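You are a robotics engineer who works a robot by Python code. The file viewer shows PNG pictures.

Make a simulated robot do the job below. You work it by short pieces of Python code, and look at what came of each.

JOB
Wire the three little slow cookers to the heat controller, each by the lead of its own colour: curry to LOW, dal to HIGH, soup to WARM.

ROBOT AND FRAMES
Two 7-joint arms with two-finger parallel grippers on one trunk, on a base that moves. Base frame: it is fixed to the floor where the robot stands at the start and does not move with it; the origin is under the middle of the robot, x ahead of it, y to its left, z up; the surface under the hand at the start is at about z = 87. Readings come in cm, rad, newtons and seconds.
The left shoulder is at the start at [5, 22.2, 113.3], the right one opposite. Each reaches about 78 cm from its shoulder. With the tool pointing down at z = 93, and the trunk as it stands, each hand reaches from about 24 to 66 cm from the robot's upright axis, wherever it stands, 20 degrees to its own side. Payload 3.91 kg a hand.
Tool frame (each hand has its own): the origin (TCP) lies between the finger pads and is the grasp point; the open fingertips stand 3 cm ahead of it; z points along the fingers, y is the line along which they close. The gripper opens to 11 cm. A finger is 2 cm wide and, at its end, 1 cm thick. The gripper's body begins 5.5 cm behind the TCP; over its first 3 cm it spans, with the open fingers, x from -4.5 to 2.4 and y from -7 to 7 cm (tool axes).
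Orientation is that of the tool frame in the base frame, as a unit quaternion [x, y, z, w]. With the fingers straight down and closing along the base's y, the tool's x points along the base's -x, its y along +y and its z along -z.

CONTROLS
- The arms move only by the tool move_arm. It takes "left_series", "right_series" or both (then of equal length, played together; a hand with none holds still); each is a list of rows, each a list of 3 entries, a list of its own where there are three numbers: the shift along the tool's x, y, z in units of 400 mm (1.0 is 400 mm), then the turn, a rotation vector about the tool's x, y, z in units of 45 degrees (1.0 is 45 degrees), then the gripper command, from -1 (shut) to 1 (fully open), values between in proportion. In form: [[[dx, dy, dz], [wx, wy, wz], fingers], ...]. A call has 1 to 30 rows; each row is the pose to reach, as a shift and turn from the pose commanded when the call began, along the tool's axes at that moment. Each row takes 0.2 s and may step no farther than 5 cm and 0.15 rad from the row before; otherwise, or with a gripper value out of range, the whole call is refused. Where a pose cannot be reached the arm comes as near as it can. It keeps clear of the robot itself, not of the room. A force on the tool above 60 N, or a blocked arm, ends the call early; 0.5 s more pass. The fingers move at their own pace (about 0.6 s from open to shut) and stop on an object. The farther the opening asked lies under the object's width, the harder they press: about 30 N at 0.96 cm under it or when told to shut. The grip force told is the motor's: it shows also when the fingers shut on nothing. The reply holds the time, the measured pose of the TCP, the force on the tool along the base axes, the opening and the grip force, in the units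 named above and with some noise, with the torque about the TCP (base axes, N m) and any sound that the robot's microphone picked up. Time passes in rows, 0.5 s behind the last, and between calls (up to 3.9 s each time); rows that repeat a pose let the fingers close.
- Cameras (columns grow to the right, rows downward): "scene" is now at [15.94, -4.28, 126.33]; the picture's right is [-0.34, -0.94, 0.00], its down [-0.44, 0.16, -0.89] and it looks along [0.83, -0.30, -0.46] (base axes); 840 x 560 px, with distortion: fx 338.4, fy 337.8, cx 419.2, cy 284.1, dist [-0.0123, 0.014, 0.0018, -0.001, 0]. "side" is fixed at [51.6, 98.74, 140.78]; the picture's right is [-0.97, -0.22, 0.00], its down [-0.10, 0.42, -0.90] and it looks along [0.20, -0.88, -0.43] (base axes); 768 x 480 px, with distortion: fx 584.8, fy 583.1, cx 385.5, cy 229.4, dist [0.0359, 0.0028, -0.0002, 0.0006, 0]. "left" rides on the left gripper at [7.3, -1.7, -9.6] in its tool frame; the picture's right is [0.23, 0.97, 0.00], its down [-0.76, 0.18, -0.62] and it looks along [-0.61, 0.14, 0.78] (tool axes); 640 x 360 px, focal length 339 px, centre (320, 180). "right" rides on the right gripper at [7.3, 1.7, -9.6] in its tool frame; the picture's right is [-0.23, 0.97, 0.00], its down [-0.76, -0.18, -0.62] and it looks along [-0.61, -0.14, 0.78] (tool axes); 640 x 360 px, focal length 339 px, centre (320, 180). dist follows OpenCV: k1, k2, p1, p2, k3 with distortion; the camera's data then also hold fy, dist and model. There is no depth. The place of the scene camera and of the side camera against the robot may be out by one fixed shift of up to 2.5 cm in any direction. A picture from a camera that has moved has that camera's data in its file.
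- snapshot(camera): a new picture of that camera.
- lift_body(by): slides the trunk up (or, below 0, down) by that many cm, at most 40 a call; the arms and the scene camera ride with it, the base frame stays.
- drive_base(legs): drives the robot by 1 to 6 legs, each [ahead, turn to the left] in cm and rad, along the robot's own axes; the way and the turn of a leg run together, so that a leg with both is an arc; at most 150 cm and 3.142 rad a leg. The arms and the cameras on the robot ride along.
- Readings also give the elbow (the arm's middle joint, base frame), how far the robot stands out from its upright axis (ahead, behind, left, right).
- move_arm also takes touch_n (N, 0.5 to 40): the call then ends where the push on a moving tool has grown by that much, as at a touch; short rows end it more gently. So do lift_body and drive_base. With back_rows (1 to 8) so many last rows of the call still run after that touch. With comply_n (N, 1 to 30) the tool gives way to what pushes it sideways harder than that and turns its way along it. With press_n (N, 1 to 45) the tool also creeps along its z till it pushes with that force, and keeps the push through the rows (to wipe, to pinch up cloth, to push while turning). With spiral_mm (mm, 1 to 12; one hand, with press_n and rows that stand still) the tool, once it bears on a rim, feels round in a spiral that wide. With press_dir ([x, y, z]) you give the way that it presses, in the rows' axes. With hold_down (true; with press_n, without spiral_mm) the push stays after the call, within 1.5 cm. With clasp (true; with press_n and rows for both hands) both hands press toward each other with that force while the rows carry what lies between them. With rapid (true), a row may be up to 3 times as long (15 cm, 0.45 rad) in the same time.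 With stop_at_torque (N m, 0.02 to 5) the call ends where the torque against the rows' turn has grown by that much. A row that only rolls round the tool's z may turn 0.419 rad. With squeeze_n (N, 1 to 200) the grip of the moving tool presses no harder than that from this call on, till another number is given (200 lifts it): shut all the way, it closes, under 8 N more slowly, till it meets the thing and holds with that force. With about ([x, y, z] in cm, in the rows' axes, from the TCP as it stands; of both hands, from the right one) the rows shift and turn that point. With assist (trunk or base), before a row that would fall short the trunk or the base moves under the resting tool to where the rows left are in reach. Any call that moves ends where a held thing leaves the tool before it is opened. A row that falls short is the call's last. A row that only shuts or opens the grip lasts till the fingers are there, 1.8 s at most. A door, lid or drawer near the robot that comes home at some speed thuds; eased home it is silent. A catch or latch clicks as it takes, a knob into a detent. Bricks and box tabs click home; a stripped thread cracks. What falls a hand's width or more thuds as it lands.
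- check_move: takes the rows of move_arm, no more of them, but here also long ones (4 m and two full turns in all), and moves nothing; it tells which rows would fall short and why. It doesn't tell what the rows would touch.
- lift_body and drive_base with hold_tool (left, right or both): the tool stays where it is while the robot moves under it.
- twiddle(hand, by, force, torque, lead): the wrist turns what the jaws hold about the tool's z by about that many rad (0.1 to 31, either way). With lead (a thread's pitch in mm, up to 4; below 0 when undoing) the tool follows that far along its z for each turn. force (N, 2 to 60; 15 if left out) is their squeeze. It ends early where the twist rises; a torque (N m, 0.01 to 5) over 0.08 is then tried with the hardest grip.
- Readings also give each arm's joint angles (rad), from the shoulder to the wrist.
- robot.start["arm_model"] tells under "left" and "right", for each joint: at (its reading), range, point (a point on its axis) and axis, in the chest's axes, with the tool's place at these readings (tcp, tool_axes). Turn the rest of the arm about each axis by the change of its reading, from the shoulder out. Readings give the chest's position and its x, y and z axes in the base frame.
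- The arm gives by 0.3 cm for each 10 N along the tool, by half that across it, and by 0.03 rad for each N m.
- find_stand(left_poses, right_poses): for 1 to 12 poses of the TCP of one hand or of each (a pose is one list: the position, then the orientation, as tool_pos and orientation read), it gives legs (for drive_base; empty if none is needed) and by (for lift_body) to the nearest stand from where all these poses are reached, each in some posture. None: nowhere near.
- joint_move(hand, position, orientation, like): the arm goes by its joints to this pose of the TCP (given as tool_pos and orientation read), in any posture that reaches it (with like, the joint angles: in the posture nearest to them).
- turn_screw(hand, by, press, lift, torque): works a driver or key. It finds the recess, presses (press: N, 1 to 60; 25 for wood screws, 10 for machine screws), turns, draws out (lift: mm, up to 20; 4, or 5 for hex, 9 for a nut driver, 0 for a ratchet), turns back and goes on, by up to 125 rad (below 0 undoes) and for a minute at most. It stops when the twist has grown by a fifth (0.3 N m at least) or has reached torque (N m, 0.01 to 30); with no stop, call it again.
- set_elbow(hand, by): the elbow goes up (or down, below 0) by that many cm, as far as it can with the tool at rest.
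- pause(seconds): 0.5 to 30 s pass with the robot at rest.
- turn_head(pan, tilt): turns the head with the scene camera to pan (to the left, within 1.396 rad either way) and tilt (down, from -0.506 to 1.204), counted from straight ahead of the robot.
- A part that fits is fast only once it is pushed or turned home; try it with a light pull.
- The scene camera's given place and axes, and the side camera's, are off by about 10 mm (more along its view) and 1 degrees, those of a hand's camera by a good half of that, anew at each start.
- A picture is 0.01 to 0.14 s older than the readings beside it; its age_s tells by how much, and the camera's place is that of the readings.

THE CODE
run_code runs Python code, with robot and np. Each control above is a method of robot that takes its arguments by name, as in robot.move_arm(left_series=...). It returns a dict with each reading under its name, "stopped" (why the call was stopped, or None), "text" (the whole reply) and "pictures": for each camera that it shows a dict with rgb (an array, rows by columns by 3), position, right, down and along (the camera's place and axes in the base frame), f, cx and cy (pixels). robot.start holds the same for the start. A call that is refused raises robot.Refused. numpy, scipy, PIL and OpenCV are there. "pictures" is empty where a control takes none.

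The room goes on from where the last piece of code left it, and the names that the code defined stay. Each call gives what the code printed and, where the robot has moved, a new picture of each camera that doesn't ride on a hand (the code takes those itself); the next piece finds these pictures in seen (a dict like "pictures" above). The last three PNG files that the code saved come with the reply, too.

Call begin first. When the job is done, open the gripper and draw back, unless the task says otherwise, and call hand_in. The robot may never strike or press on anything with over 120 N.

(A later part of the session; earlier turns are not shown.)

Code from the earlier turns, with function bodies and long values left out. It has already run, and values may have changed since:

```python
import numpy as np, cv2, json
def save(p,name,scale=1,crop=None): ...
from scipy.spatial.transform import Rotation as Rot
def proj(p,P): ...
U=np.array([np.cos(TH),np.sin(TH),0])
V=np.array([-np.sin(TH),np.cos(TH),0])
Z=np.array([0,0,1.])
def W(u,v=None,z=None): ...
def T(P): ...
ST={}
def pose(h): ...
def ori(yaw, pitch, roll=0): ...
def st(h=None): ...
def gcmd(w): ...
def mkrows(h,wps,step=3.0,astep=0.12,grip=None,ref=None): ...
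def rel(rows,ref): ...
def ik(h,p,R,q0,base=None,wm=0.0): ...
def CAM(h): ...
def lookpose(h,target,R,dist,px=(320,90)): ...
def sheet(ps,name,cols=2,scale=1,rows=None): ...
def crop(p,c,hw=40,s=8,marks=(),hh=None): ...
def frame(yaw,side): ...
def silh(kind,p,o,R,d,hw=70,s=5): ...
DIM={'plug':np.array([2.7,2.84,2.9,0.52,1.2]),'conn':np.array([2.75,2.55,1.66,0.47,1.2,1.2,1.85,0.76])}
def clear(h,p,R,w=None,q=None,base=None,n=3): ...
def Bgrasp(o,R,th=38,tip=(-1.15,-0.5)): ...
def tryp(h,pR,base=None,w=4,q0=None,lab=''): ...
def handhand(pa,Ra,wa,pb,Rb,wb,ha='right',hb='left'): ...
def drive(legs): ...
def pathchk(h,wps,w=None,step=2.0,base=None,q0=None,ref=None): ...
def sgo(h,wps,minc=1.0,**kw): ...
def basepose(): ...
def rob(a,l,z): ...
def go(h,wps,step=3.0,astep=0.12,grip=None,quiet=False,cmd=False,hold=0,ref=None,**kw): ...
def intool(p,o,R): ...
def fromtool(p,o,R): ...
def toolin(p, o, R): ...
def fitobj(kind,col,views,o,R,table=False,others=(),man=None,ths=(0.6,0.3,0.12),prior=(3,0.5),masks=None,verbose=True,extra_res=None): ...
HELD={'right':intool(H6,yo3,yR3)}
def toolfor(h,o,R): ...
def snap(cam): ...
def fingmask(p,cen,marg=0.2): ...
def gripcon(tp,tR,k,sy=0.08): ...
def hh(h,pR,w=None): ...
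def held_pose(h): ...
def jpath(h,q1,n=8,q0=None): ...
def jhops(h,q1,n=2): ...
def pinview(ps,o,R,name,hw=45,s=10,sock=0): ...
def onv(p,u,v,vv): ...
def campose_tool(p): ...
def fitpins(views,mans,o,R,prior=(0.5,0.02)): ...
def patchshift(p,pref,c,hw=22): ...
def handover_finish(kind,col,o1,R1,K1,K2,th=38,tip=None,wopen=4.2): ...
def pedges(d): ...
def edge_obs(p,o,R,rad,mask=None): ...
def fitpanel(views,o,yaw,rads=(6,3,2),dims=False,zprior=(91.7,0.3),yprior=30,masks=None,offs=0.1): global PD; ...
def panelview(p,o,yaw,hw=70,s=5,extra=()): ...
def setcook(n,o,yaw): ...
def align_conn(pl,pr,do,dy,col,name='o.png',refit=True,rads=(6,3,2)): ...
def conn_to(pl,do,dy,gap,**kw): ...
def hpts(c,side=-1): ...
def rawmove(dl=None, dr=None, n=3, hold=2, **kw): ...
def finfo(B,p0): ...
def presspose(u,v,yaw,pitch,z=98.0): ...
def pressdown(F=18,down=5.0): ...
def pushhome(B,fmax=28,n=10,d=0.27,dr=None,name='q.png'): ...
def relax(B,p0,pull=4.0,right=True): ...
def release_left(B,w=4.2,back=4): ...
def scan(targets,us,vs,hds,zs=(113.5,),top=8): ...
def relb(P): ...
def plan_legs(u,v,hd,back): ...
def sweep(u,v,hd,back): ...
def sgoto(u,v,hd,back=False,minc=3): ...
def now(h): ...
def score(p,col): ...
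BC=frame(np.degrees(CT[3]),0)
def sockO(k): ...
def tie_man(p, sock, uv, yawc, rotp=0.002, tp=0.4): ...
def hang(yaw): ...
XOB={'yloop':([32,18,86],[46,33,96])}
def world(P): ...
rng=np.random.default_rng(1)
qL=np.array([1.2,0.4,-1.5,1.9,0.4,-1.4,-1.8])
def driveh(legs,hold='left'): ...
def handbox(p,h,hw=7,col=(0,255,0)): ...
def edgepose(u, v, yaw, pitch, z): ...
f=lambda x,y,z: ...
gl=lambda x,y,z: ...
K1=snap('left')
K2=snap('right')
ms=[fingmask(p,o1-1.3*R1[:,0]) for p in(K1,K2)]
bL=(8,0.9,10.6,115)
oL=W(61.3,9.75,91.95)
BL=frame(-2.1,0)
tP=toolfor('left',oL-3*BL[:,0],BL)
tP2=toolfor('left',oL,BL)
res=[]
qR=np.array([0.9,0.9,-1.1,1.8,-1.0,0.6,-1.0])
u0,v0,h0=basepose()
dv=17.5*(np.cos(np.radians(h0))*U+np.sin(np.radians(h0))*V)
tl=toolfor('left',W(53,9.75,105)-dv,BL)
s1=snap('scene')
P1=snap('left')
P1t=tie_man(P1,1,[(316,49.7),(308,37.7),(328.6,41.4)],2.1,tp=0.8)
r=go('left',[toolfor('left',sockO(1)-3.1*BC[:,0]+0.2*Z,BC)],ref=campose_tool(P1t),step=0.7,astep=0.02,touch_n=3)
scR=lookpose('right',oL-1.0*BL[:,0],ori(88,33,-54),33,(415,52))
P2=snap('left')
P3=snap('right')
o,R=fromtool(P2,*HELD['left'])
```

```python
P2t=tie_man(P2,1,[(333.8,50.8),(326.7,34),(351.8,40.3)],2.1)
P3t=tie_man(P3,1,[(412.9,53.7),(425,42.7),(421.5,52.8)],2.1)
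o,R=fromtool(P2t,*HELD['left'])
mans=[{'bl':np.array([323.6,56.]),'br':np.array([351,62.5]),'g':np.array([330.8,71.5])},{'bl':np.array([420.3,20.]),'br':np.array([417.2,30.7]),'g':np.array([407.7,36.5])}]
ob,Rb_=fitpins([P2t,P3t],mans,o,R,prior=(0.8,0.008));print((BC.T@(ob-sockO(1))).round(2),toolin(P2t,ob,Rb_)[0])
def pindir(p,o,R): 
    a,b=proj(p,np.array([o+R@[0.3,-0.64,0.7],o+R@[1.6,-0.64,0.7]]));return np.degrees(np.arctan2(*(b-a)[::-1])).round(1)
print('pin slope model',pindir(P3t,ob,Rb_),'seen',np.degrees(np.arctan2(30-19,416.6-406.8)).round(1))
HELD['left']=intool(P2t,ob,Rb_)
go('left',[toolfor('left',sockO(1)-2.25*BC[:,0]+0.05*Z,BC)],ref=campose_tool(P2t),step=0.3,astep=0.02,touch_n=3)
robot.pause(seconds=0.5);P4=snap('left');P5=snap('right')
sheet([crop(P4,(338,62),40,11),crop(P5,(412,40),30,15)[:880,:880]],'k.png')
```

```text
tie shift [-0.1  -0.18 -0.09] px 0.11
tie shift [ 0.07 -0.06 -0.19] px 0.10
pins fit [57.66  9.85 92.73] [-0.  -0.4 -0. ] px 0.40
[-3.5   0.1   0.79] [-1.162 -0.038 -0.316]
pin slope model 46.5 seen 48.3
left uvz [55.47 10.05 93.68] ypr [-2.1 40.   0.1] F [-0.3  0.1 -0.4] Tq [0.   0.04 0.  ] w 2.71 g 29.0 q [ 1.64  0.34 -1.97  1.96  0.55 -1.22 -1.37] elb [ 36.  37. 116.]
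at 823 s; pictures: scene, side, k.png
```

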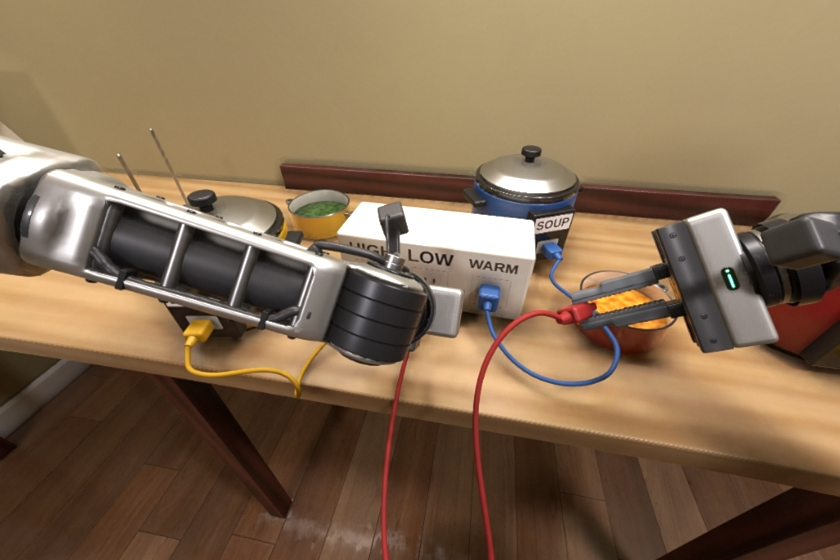

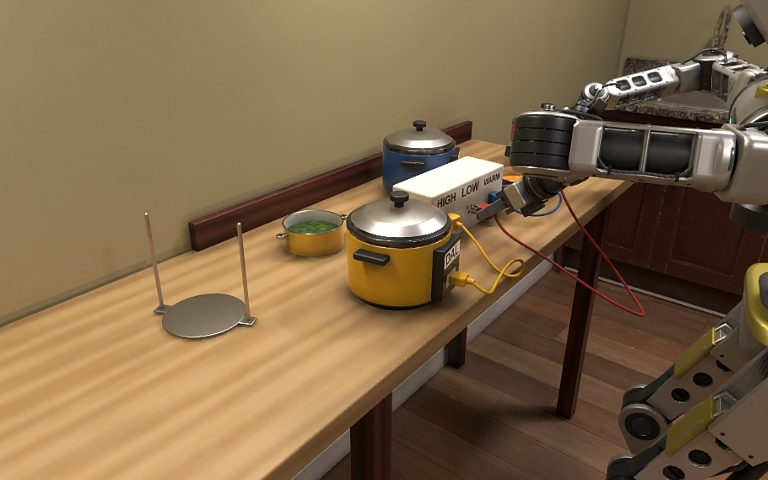

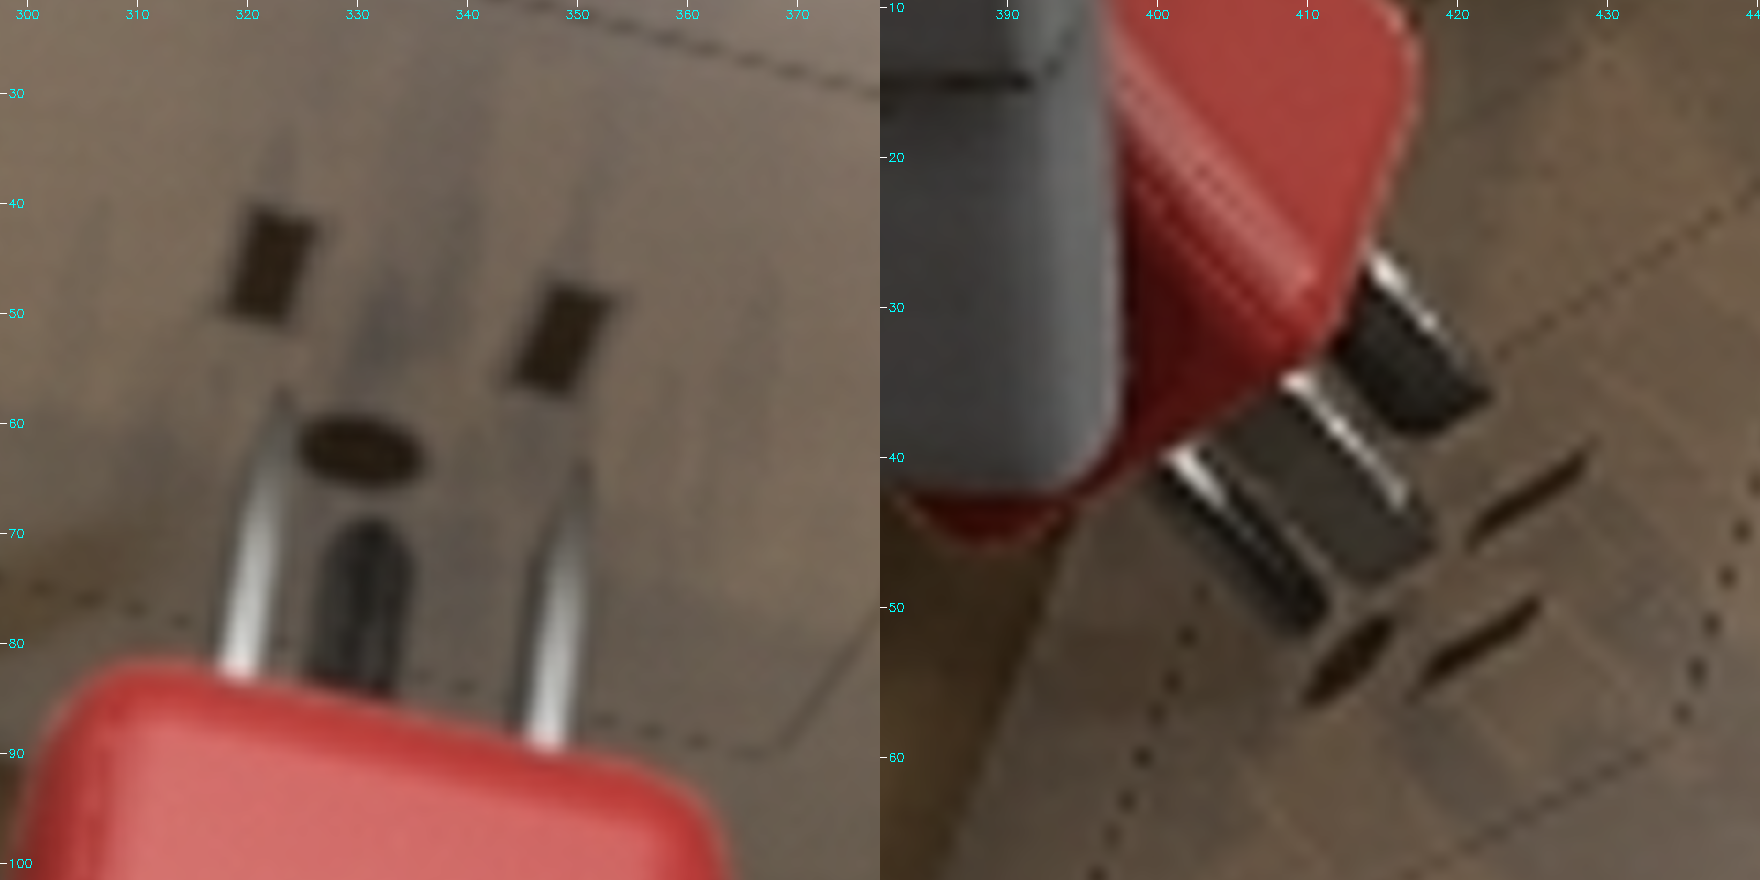

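```python
P4t=tie_man(P4,1,[(330.2,62.6),(322.2,45.7),(348.4,52.4)],2.1)
P5t=tie_man(P5,1,[(412.8,53.7),(424.9,42.5),(421.4,52.6)],2.1)
o,R=fromtool(P4t,*HELD['left'])
mans=[{'bl':np.array([323.6,56.]),'br':np.array([351,62.5]),'g':np.array([330.8,71.5])},{'bl':np.array([422.2,35.7]),'br':np.array([418.8,45.8]),'g':np.array([409.7,50.2])}]
ob,Rb_=fitpins([P4t,P5t],mans,o,R,prior=(0.8,0.004));e=BC.T@(ob-sockO(1));print(e.round(2))
BW=frame(-2.1,0);p0=pose('left')[0]
rawmove(BW@np.array([0,-e[1],-e[2]]),None,n=1,hold=2)
r=rawmove(1.3*BW[:,0],None,n=10,hold=1,touch_n=4);finfo(BW,p0)
P6=snap('left');P7=snap('right');sheet([crop(P6,(338,70),45,10),crop(P7,(412,45),30,15)],'k.png')
```

```text
tie shift [-0.28 -0.23  0.1 ] px 0.15
tie shift [ 0.09 -0.04 -0.22] px 0.11
pins fit [58.83  9.65 92.04] [-0.   0.2 -0.1] px 0.22
[-2.32 -0.1   0.09]
>> stopped in row 11 (left hand): the force on the tool changed by as much as was asked; the commanded pose now lies on the row's line, as far along as the tool got []
travel 1.22 FL [-0.7 -1.5  0.7] TL [ 0.    0.01 -0.01] FR [-0.6 -0.1  0.2] TR [-0.05 -0.01  0.05] [-2.3 39.8  0.1] [124.8  39.1  42.9]
at 827 s; pictures: scene, side, k.png
```

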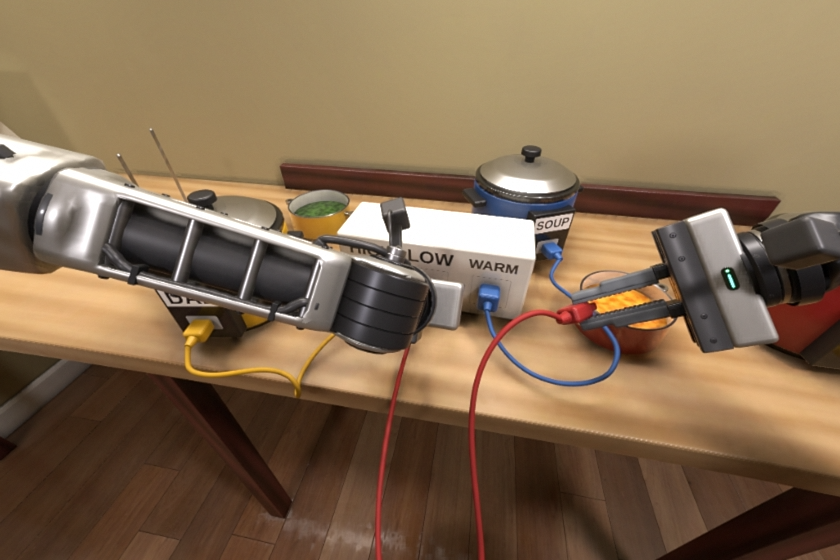

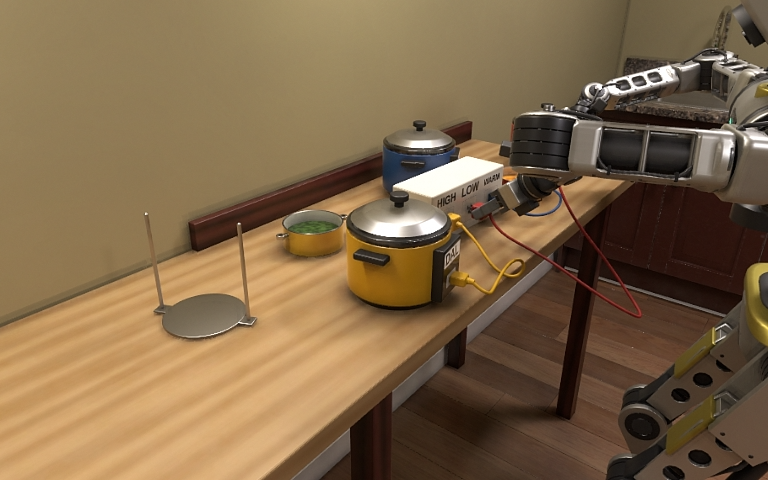

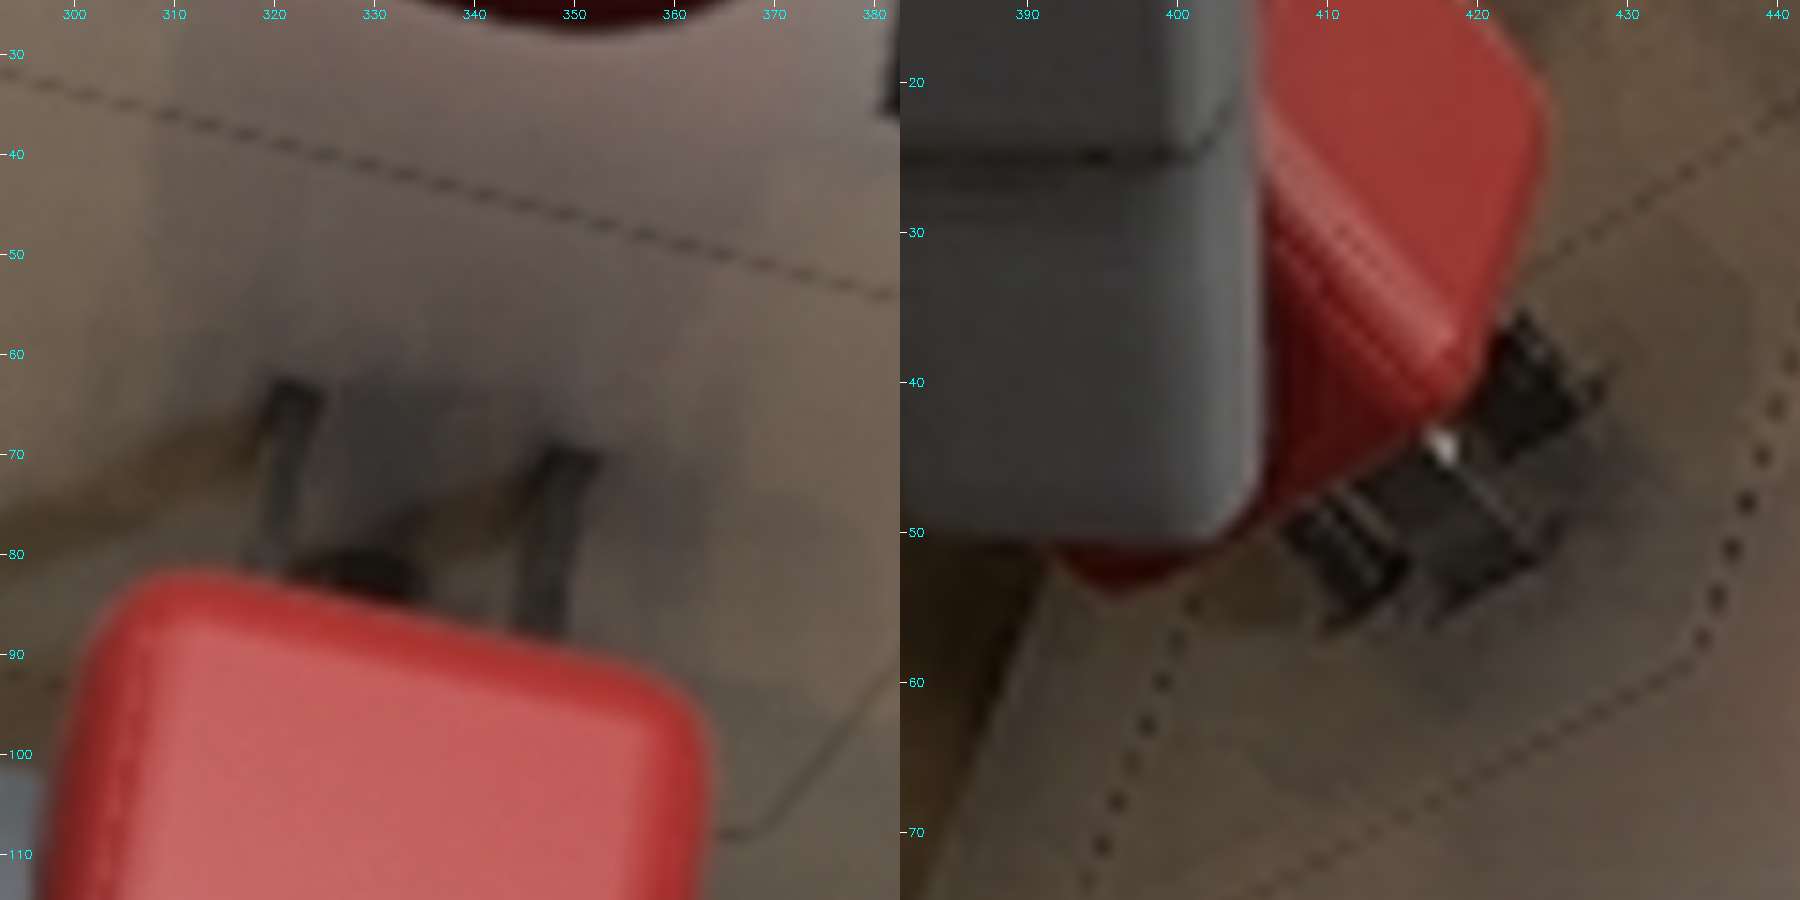

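```python
p0=pose('left')[0];ims=[crop(P6,(330,100),55,4)];snapd=False
for i in range(10):
    f=BW.T@ST['left_contact_force'];lat=np.clip(f[1:]*0.012,-0.06,0.06)
    r=rawmove(BW@np.r_[0.24,lat],None);finfo(BW,p0)
    ims.append(crop(snap('left'),(330,100),55,4));sh,v_=patchshift(snap('right'),P7,(447,100));print('   controller shift px',sh,v_)
    f=-BW[:,0]@ST['left_contact_force']
    if snapd and f>12: break
    if 'heard' in r['text']: snapd=True
    if f>20 or np.linalg.norm(sh)>5: break
sheet([ims[0]]+ims[1:][-3:],'q.png',4)
```

```text
travel 0.06 FL [-3.   1.   0.5] TL [0.04 0.02 0.08] FR [ 0.   0.1 -0.7] TR [-0.05  0.01  0.04] [-2.1 39.9 -0. ] [124.8  39.1  42.9]
   controller shift px [0.  0.5] 0.99
travel 0.08 FL [-4.2  1.3  0.6] TL [0.04 0.07 0.1 ] FR [-0.6  0.1 -0.5] TR [-0.03 -0.05 -0.01] [-2.1 40.   0.1] [124.8  39.1  42.9]
   controller shift px [0.  0.5] 0.99
travel 0.39 FL [-4.8  0.4  1.2] TL [0.07 0.07 0.06] FR [-0.6  0.  -0.6] TR [-0.04 -0.02  0.01] [-2.1 40.   0.1] [124.8  39.1  42.9]
   controller shift px [0.  0.5] 0.99
travel 0.53 FL [-8.   1.8  1. ] TL [0.04 0.09 0.03] FR [-0.6  1.6 -0.6] TR [-0.04 -0.02  0.04] [-2.2 40.1 -0. ] [124.8  39.1  42.9]
   controller shift px [0.   0.75] 1.0
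travel 0.57 FL [-9.9  0.7  1. ] TL [0.07 0.12 0.05] FR [-0.5  0.1 -0.9] TR [-0.07 -0.04  0.05] [-2.2 40.1 -0. ] [124.8  39.1  42.9]
   controller shift px [0. 1.] 1.0
travel 0.63 FL [-11.7   0.3   0.7] TL [0.08 0.12 0.01] FR [ 1.   0.1 -0.2] TR [-0.06 -0.06  0.  ] [-2.1 40.3 -0.1] [124.8  39.1  42.9]
   controller shift px [0.   1.25] 0.99
travel 0.79 FL [-16.1   1.6   1.7] TL [0.11 0.14 0.06] FR [-0.1 -0.2 -0.1] TR [-0.04 -0.05 -0.01] [-2.4 40.4  0.1] [124.8  39.1  42.9]
   controller shift px [0.  1.5] 0.99
travel 1.01 FL [-16.5   0.2   2.5] TL [0.15 0.09 0.09] FR [-0.4 -0.5 -0.7] TR [-0.05 -0.05  0.02] [-2.4 40.5 -0. ] [124.8  39.1  42.9]
   controller shift px [0.  1.5] 0.99
>> None ['heard: snap']
travel 1.44 FL [-14.8   2.    0.2] TL [0.14 0.08 0.08] FR [ 0.9 -0.3 -0.9] TR [-0.04  0.03  0.04] [-2.4 40.3  0.1] [124.8  39.1  42.9]
   controller shift px [2.25 4.  ] 0.99
travel 1.51 FL [-14.8  -0.5  -0.2] TL [0.17 0.05 0.12] FR [ 0.1  0.  -1.6] TR [-0.04 -0.02  0.02] [-2.1 40.4 -0.1] [124.8  39.1  42.9]
   controller shift px [3.75 5.25] 0.98
at 838 s; pictures: scene, side, q.png
```

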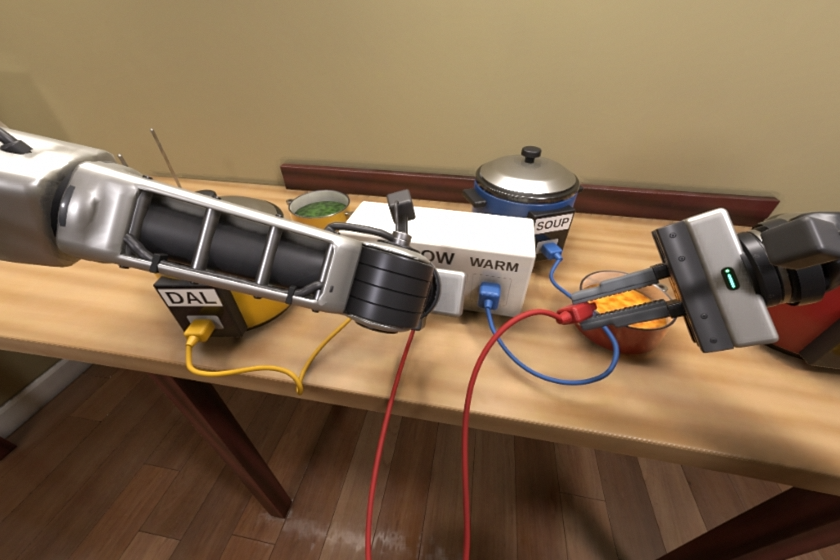

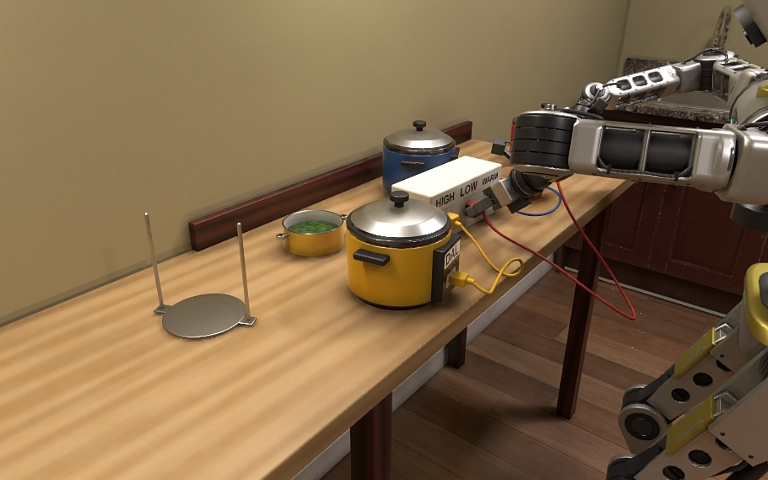

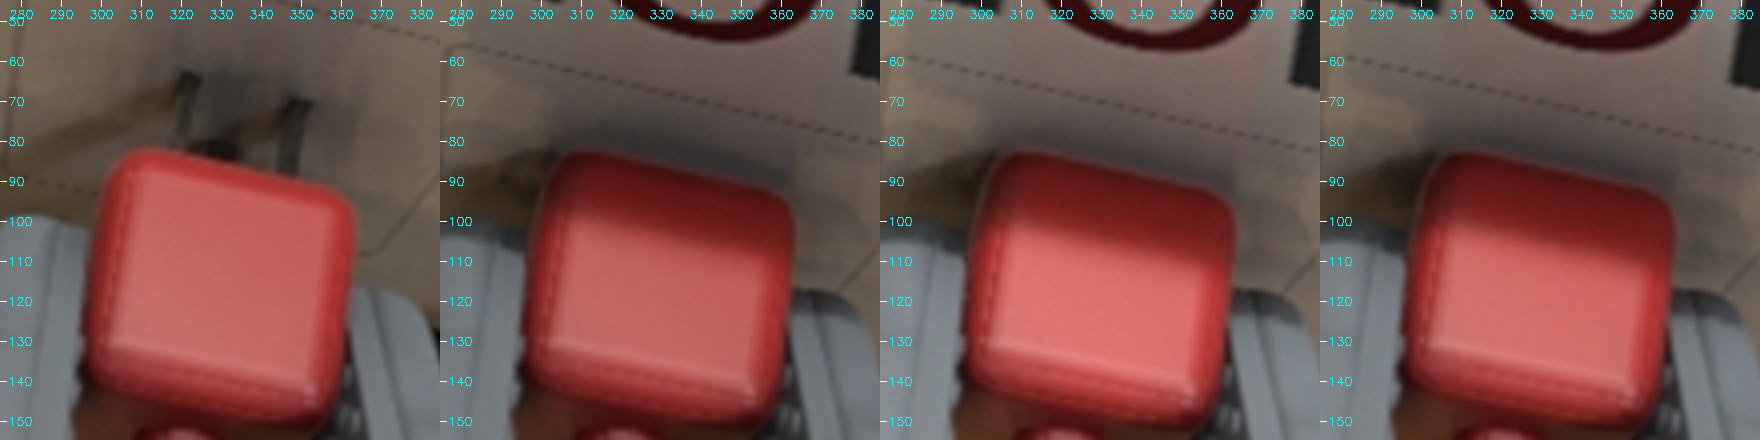

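```python
relax(BW,p0,pull=4.0,right=False)
release_left(BW)
p,R=pose('left');sgo('left',[(p-4*R[:,2]+7*Z,R)],step=1.5,minc=0)
robot.pause(seconds=0.5);L=snap('left');Rr=snap('right');sheet([L,Rr],'c.png',1,1.5)
```

```text
travel 1.51 FL [-8.3 -0.2 -1.1] TL [0.12 0.13 0.06] FR [ 0.3  0.4 -0.3] TR [-0.05 -0.03  0.02] [-2.1 40.4 -0.1] [124.8  39.1  42.9]
travel 1.50 FL [-0.3 -1.7 -3.2] TL [ 0.08  0.1  -0.03] FR [-0.3  0.5 -0.8] TR [-0.05 -0.04  0.05] [-2.3 40.   0. ] [124.8  39.1  42.9]
travel 1.50 FL [ 6.2 -3.8 -5.5] TL [ 0.05  0.07 -0.09] FR [-0.3 -0.  -1. ] TR [-0.05 -0.01  0.04] [-2.3 40.   0. ] [124.8  39.   42.7]
travel 1.50 FL [ 5.7 -4.1 -4.6] TL [ 0.04  0.07 -0.09] FR [-0.6  1.2 -0.1] TR [-0.04 -0.05  0.02] [-2.3 40.   0. ] [124.8  39.   42.7]
travel 1.49 FL [ 2.7 -4.2 -1.8] TL [ 0.06  0.05 -0.13] FR [-0.5  0.1 -1.2] TR [-0.02 -0.01  0.03] [-2.5 39.9  0.1] [124.8  39.   42.7]
left uvz [54.99 10.16 96.31] ypr [-2.  39.9  0. ] F [-0.4  0.4 -0.6] Tq [ 0.02 -0.05  0.02] w 4.2 g 0.2 q [ 1.69  0.36 -1.93  2.01  0.61 -1.24 -1.4 ] elb [ 35.  38. 118.]
path left err 0.00 margin 0.36 [(2.6, 'yloop:body'), (3.3, 'bloop:body'), (3.6, 'ctrl:fin'), (5.3, 'bloop:fin')] qend [ 1.85  0.43 -1.73  2.16  0.87 -1.39 -1.5 ]
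left uvz [ 51.93  10.41 105.87] ypr [-1.9 39.9  0.1] F [0.3 0.4 0.5] Tq [ 0.01  0.03 -0.03] w 4.2 g 0.0 q [ 1.88  0.43 -1.77  2.15  0.88 -1.35 -1.48] elb [ 33.  39. 123.]
at 848 s; pictures: scene, side, c.png
```

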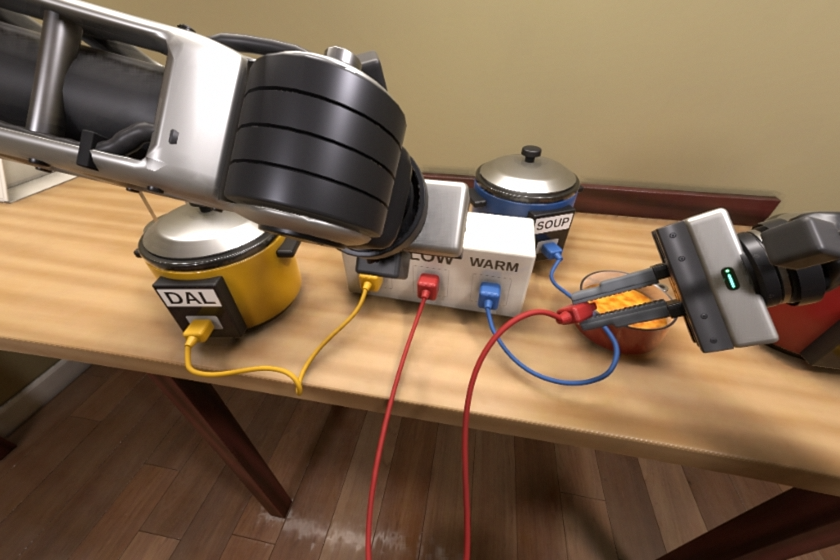

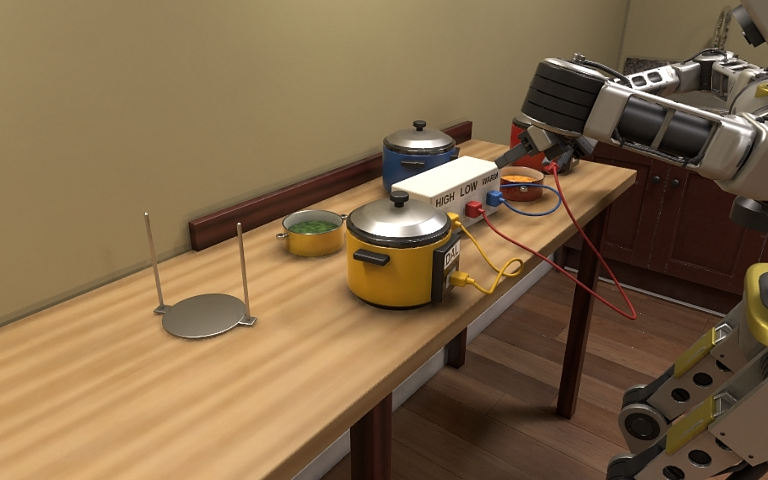

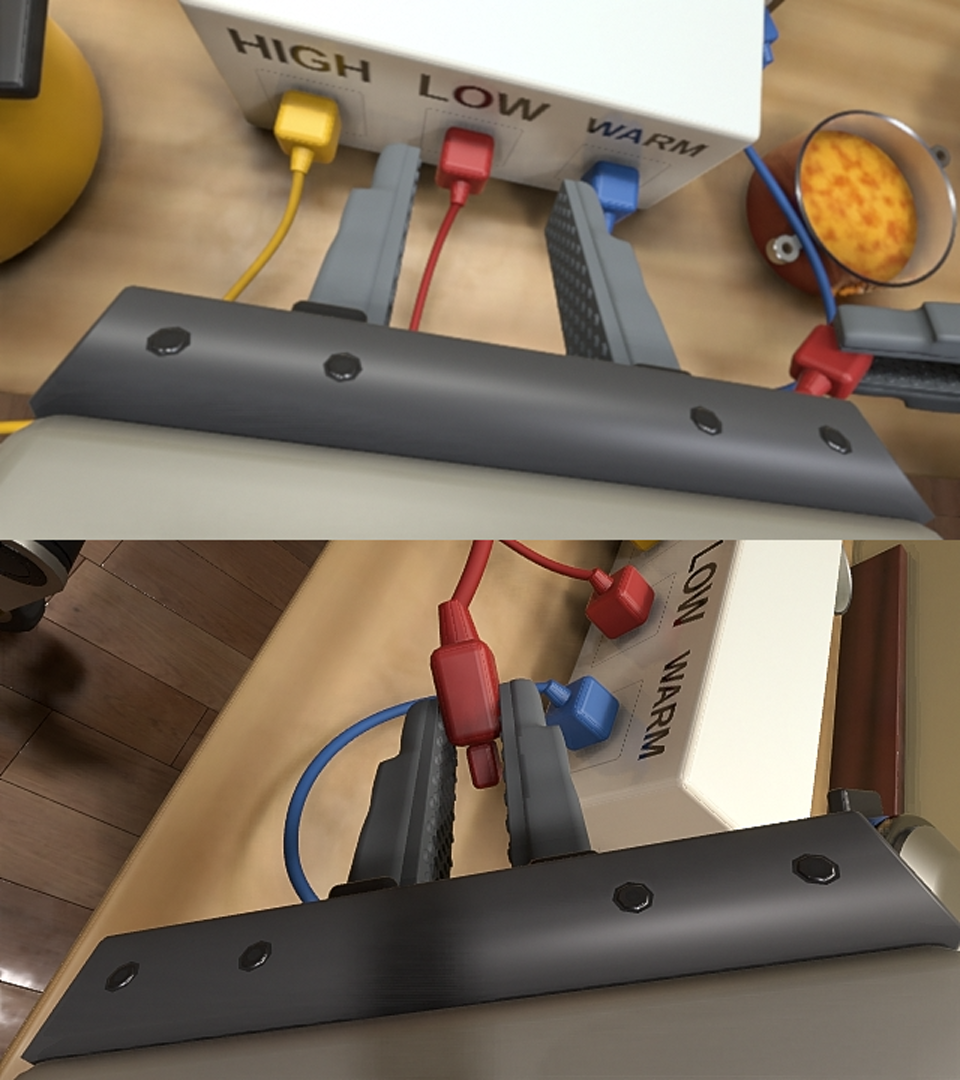

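```python
p,R=pose('right');sgo('right',[(p+8*Z,R)],step=2)
p,R=pose('left');sgo('left',[(p+8*Z+8*V-1*U,R)],step=2)
r=drive([[-20,0]]);assert not r['stopped'];print(basepose())
tp=toolfor('right',rob(48,-7,109),frame(-88,1));print(hh('right',tp))
sgo('right',[tp],step=2)
o1,R1=held_pose('right');TH_=34;BT_=(-1.5,-0.3);pb,Rb=Bgrasp(o1,R1,TH_,BT_)
q1,e,m=ik('left',pb-12*Rb[:,2]+4*Z,Rb,np.array([1.38,1.02,-1.78,2.19,-1.1,-0.31,-2.32]));print(q1.round(2),e,m)
jpath('left',q1,6);tryp('left',(pb,Rb),q0=q1);print(hh('left',(pb,Rb),2.38))
```

```text
path right err 0.00 margin 0.49 [(3.3, 'bloop:fin'), (5.2, 'bloop:body'), (8.6, 'ctrl:fin'), (9.4, 'rbowl:body')] qend [ 1.04  1.25 -0.85  2.02 -0.99  1.04 -1.69]
right uvz [ 51.69  -9.52 108.29] ypr [124.8  39.2  42.7] F [ 0.   0.2 -0.9] Tq [-0.03 -0.01  0.03] w 1.59 g 30.2 q [ 1.88  1.32 -1.8   2.01 -0.73  0.87 -1.88] elb [ 31. -46. 118.]
path left err 0.00 margin 0.30 [(9.9, 'ctrl:fin'), (11.2, 'yloop:body'), (11.4, 'bloop:fin'), (11.8, 'yloop:fin')] qend [ 1.97  0.75 -1.58  2.22  1.12 -1.35 -1.8 ]
left uvz [ 50.99  18.43 113.66] ypr [-2.  39.9  0. ] F [-0.4  1.1 -0.2] Tq [ 0.03 -0.01  0.02] w 4.2 g 0.1 q [ 2.05  0.74 -1.68  2.21  1.14 -1.29 -1.78] elb [ 26.  46. 126.]
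(np.float64(-11.59497546801841), np.float64(-2.251165008623597), np.float64(10.44687200367709))
(np.float64(11.19), np.float64(10.27))
path right err 0.00 margin 0.50 [(15.7, 'bloop:fin'), (18.8, 'bloop:body'), (21.4, 'yloop:fin'), (22.0, 'table:fin')] qend [ 1.83  0.65 -1.52  1.6  -1.14  1.32 -0.44]
right uvz [ 36.81  -1.38 110.91] ypr [92.1 61.6  0.2] F [ 0.1  0.3 -0.3] Tq [-0.02  0.01 -0.01] w 1.59 g 29.5 q [ 2.14  0.61 -1.97  1.6  -0.84  1.09 -0.62] elb [ 22. -35. 128.]
[ 0.79  1.08 -0.77  2.25 -1.36  0.29 -1.99] 0.0006046422763769675 0.2647413303777637
[ 32.  15. 114.] [-2.  39.8  0. ] [(15.0, 'yloop:fin')] (np.float64(11.09), np.float64(10.22)) 
[ 35.  11. 119.] [-18.1  13.9   2.5] [(19.8, 'yloop:body')] (np.float64(5.32), np.float64(5.34)) 
[ 35.  11. 124.] [-28.   -8.8  -9.3] [(22.9, 'yloop:body')] (np.float64(3.78), np.float64(3.61)) 
[ 32.  11. 125.] [-28.5 -21.6 -31.1] [(20.7, 'yloop:body')] (np.float64(5.66), np.float64(5.42)) 
[ 29.  11. 121.] [-22.1 -20.  -58.7] [(16.0, 'yloop:body')] (np.float64(8.59), np.float64(8.5)) 
[ 28.  13. 113.] [136.1 180.  -89.9] [(10.3, 'yloop:body')] (np.float64(10.92), np.float64(12.29)) 
 left [ 35.3   3.4 108.7] [136. 180.  nan] q [ 0.81  0.59 -0.88  1.99 -1.97  0.39 -1.68] err 0.00 m 0.53 elb [ 6. 39. 99.] [(6.0, 'yloop:body'), (9.7, 'yloop:wrist'), (10.0, 'yloop:fore')]
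(np.float64(0.37), np.float64(6.39))
at 856 s; pictures: scene, side
```

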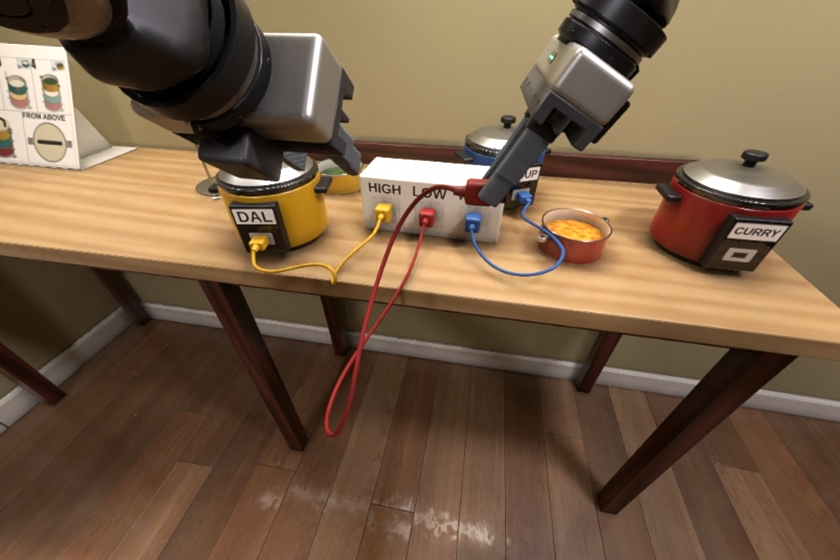

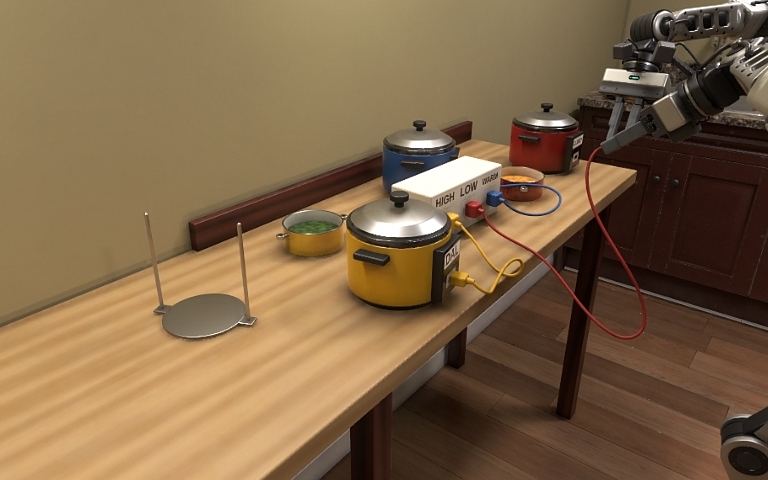

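```python
tp=toolfor('right',rob(49,-11,107),frame(-90,1));sgo('right',[tp],step=2)
o1,R1=held_pose('right');pb,Rb=Bgrasp(o1,R1,TH_,BT_)
for q0_ in ([1.6,1.2,-1.9,2.1,-2.2,-0.3,-1.1],[1.38,1.02,-1.78,2.19,-1.1,-0.31,-2.32],[1.8,1.1,-2.1,2.2,-1.5,-0.5,-1.8]):
    q1,e,m=ik('left',pb-13*Rb[:,2]+4*Z,Rb,np.array(q0_));print(q1.round(2),e,m)
jpath('left',q1,6);tryp('left',(pb,Rb),q0=q1)
```

```text
path right err 0.00 margin 0.68 [(13.1, 'bloop:fin'), (16.6, 'bloop:body'), (19.6, 'table:fin'), (22.1, 'yloop:fin')] qend [ 1.78  0.75 -1.52  1.61 -1.17  1.33 -0.51]
right uvz [ 38.7   -5.43 109.19] ypr [89.4 61.9 -0.1] F [-0.2 -0.1 -0.5] Tq [-0.03 -0.    0.04] w 1.59 g 29.8 q [ 2.11  0.7  -2.    1.6  -0.87  1.11 -0.66] elb [ 21. -37. 127.]
[ 1.62  1.05 -1.79  2.16 -1.99 -0.17 -1.23] 0.0010331673825284056 0.3548881111441169
[ 0.83  0.94 -0.86  2.16 -1.4   0.31 -2.03] 0.0004239269758809002 0.3548871760038321
[ 1.64  1.05 -1.81  2.16 -1.97 -0.18 -1.25] 0.0011024413351468356 0.3548904397754926
[ 32.  15. 114.] [-2.  39.8  0. ] [(15.0, 'yloop:fin')] (np.float64(15.53), np.float64(13.84)) 
[ 37.  15. 120.] [-7.6 10.9 -1.6] [(20.4, 'yloop:body')] (np.float64(12.6), np.float64(12.49)) 
[ 37.  14. 124.] [-14.9 -11.7 -13.7] [(22.0, 'yloop:body')] (np.float64(11.4), np.float64(11.17)) 
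[ 34.  12. 124.] [-19.5 -22.6 -34.7] [(18.4, 'yloop:body')] (np.float64(9.63), np.float64(9.39)) 
[ 31.  10. 119.] [-21.2 -18.2 -61.1] [(13.7, 'yloop:body')] (np.float64(10.33), np.float64(10.23)) 
[ 30.  10. 111.] [-47.   -0.  -89.8] [(8.0, 'yloop:body')] (np.float64(11.91), np.float64(13.12)) 
 left [ 37.4  -0.6 107. ] [-47.1  -0.    nan] q [ 1.5   0.58 -1.76  1.84 -1.21 -0.23 -2.04] err 0.00 m 0.68 elb [ 12.  39. 113.] [(6.1, 'yloop:body'), (7.4, 'yloop:fore'), (7.4, 'yloop:wrist')]
at 857 s; pictures: scene, side
```

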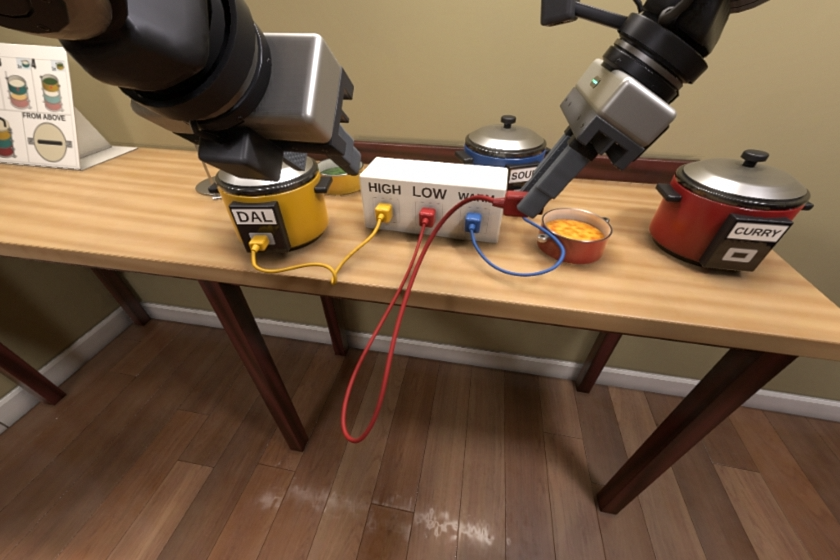

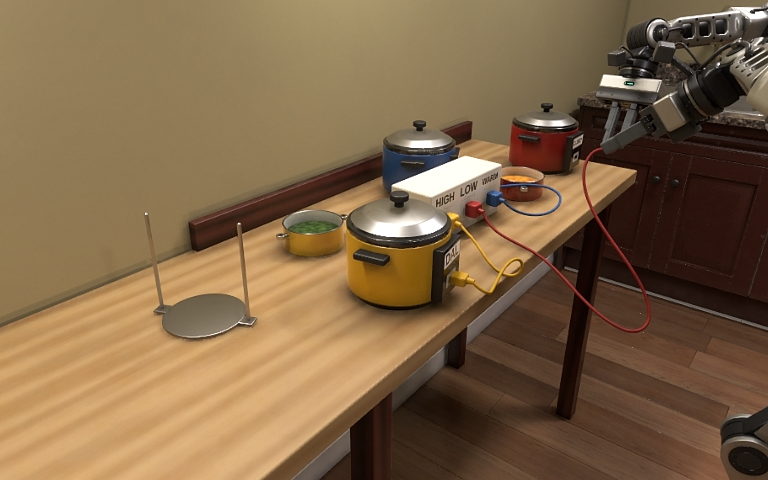

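```python
r=jhops('left',q1,3);assert not r['stopped']
sgo('left',[(pb-5.5*Rb[:,2],Rb)],step=1.5,grip=gcmd(4.0))
robot.pause(seconds=0.8);K1=snap('left');K2=snap('right')
o1,R1=fromtool(K2,*HELD['right'])
ms=[fingmask(p,o1-1.3*R1[:,0]) for p in(K1,K2)]
o1,R1=fitobj('conn','red',[K1,K2],o1,R1,prior=(0.7,0.05),masks=ms,extra_res=gripcon(*campose_tool(K2),2,0.2))
sheet([silh('conn',p,o1,R1,DIM['conn'],64,6) for p in(K1,K2)],'k.png');sheet([K1,K2],'c.png');print(toolin(K2,o1,R1)[0])
```

```text
>> None []
left uvz [ 37.54  14.59 123.02] ypr [-12.6  -5.4  -8.6] F [ 0.   0.4 -0.2] Tq [0.01 0.03 0.02] w 4.2 g 0.1 q [ 2.16  0.79 -2.    2.19  0.04 -0.91 -1.36] elb [  4.  43. 127.]
Traceback (most recent call last):
  File "code180", line 1, in <module>
    r=jhops('left',q1,3);assert not r['stopped']
  File "code54", line 5, in jhops
    q=q0+(q1-q0)*s;r=jm(h,*fk(h,q),q)
                     ~~^^^^^^^^^^^^^^
  File "code6", line 4, in jm
    r=upd(robot.joint_move(hand=h,position=[float(x) for x in p],orientation=quat(R),**kw))
          ~~~~~~~~~~~~~~~~^^^^^^^^^^^^^^^^^^^^^^^^^^^^^^^^^^^^^^^^^^^^^^^^^^^^^^^^^^^^^^^^
Refused: it found no way there; nothing moved
at 859 s; pictures: scene, side
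```

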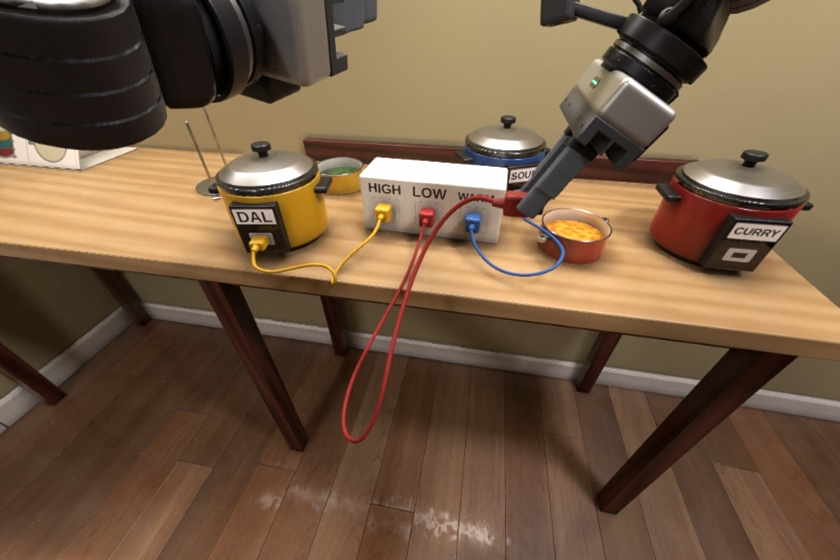

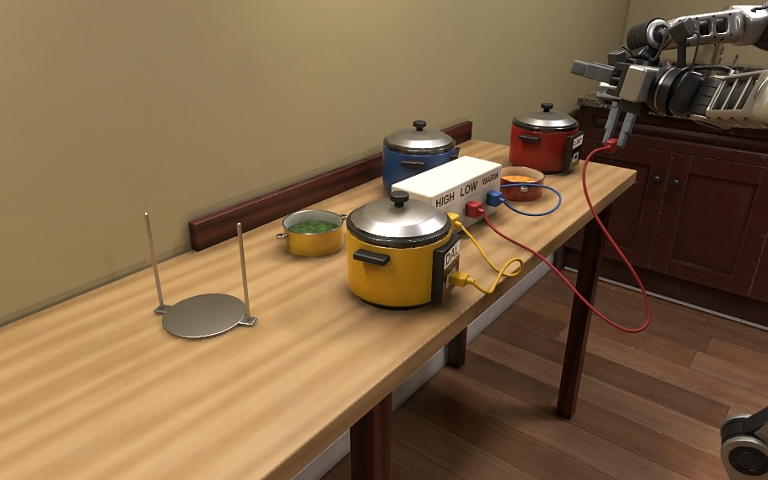

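```python
p,R=pose('left');pre=(pb-12*Rb[:,2]+2*Z,Rb)
rv=Rot.from_matrix(R.T@Rb).as_rotvec();mid=(W(37,12,114),R@Rot.from_rotvec(rv*0.4).as_matrix())
wps=[mid,pre];pathchk('left',wps);print([hh('left',w_) for w_ in wps])
rows=mkrows('left',wps,3,0.12);print(len(rows))
r=robot.check_move(left_series=rel(rows[:30],pose('left')));print(r['text'][:600])
```

```text
path left err 0.00 margin 0.32 [(6.1, 'yloop:body'), (10.3, 'yloop:fin'), (11.6, 'yloop:wrist'), (12.1, 'yloop:fore')] qend [ 0.71  0.85 -0.78  2.12 -1.48  0.37 -2.05]
[(np.float64(11.63), np.float64(11.68)), (np.float64(10.87), np.float64(12.65))]
14
every row is in reach
at 859 s; pictures: scene, side
```

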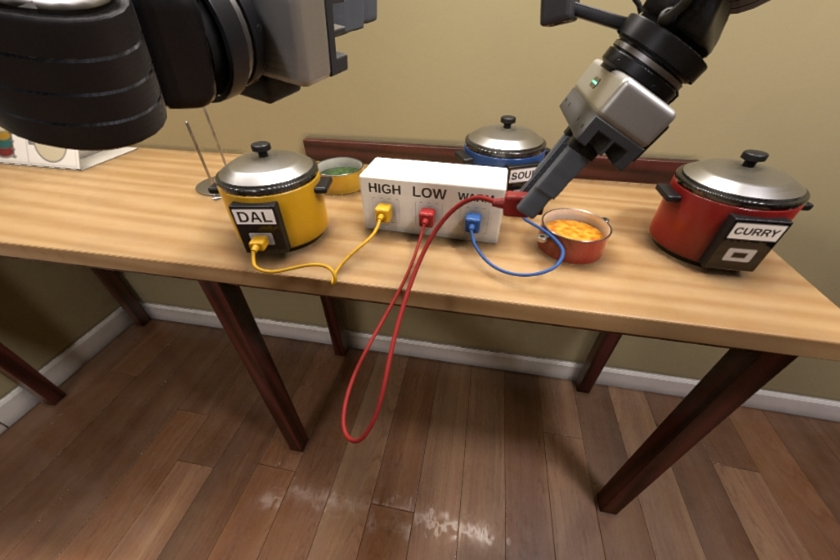

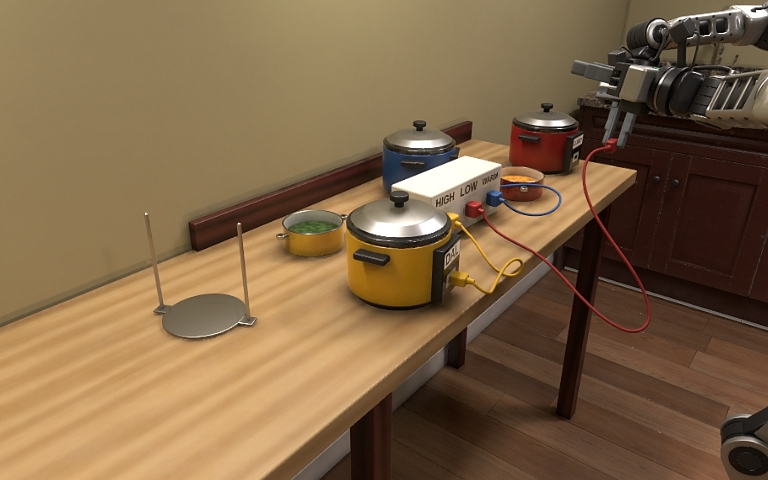

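```python
sgo('left',wps,step=2.5,astep=0.1,grip=gcmd(4.0))
sgo('left',[(pb-5.5*Rb[:,2],Rb)],step=1.5)
robot.pause(seconds=0.8);K1=snap('left');K2=snap('right')
o1,R1=fromtool(K2,*HELD['right'])
ms=[fingmask(p,o1-1.3*R1[:,0]) for p in(K1,K2)]
o1,R1=fitobj('conn','red',[K1,K2],o1,R1,prior=(0.7,0.05),masks=ms,extra_res=gripcon(*campose_tool(K2),2,0.2))
sheet([silh('conn',p,o1,R1,DIM['conn'],64,6) for p in(K1,K2)],'k.png');sheet([K1,K2],'c.png');print(toolin(K2,o1,R1)[0])
```

```text
path left err 0.00 margin 0.32 [(6.1, 'yloop:body'), (10.4, 'yloop:fin'), (11.6, 'yloop:wrist'), (12.1, 'yloop:fore')] qend [ 0.71  0.85 -0.78  2.12 -1.48  0.37 -2.05]
left uvz [ 30.6    9.43 109.17] ypr [-60.7   0.  -89.6] F [-0.3 -0.7 -0.1] Tq [-0.02 -0.01 -0.02] w 4.02 g 0.1 q [ 1.9   0.93 -2.18  2.14 -1.62 -0.39 -1.53] elb [  3.  46. 120.]
path left err 0.00 margin 0.41 [(4.4, 'yloop:body'), (8.2, 'yloop:wrist'), (8.6, 'yloop:fore'), (10.4, 'yloop:fin')] qend [ 1.37  0.78 -1.61  1.98 -1.36 -0.12 -1.98]
left uvz [ 34.55   3.9  106.88] ypr [-60.7   0.  -89.6] F [ 0.  -0.8 -0.1] Tq [ 0.03  0.01 -0.01] w 4.02 g 0.1 q [ 1.76  0.69 -2.09  1.98 -1.38 -0.43 -1.75] elb [ 10.  42. 119.]
conn at [ 38.5   -4.46 106.92] yaw/pitch/roll [-90.5   1.1  89.7] n 206 rms 0.053 off [-0.03 -0.01  0.05]
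[-0.517 -0.468  0.059]
at 865 s; pictures: scene, side, k.png, c.png
```

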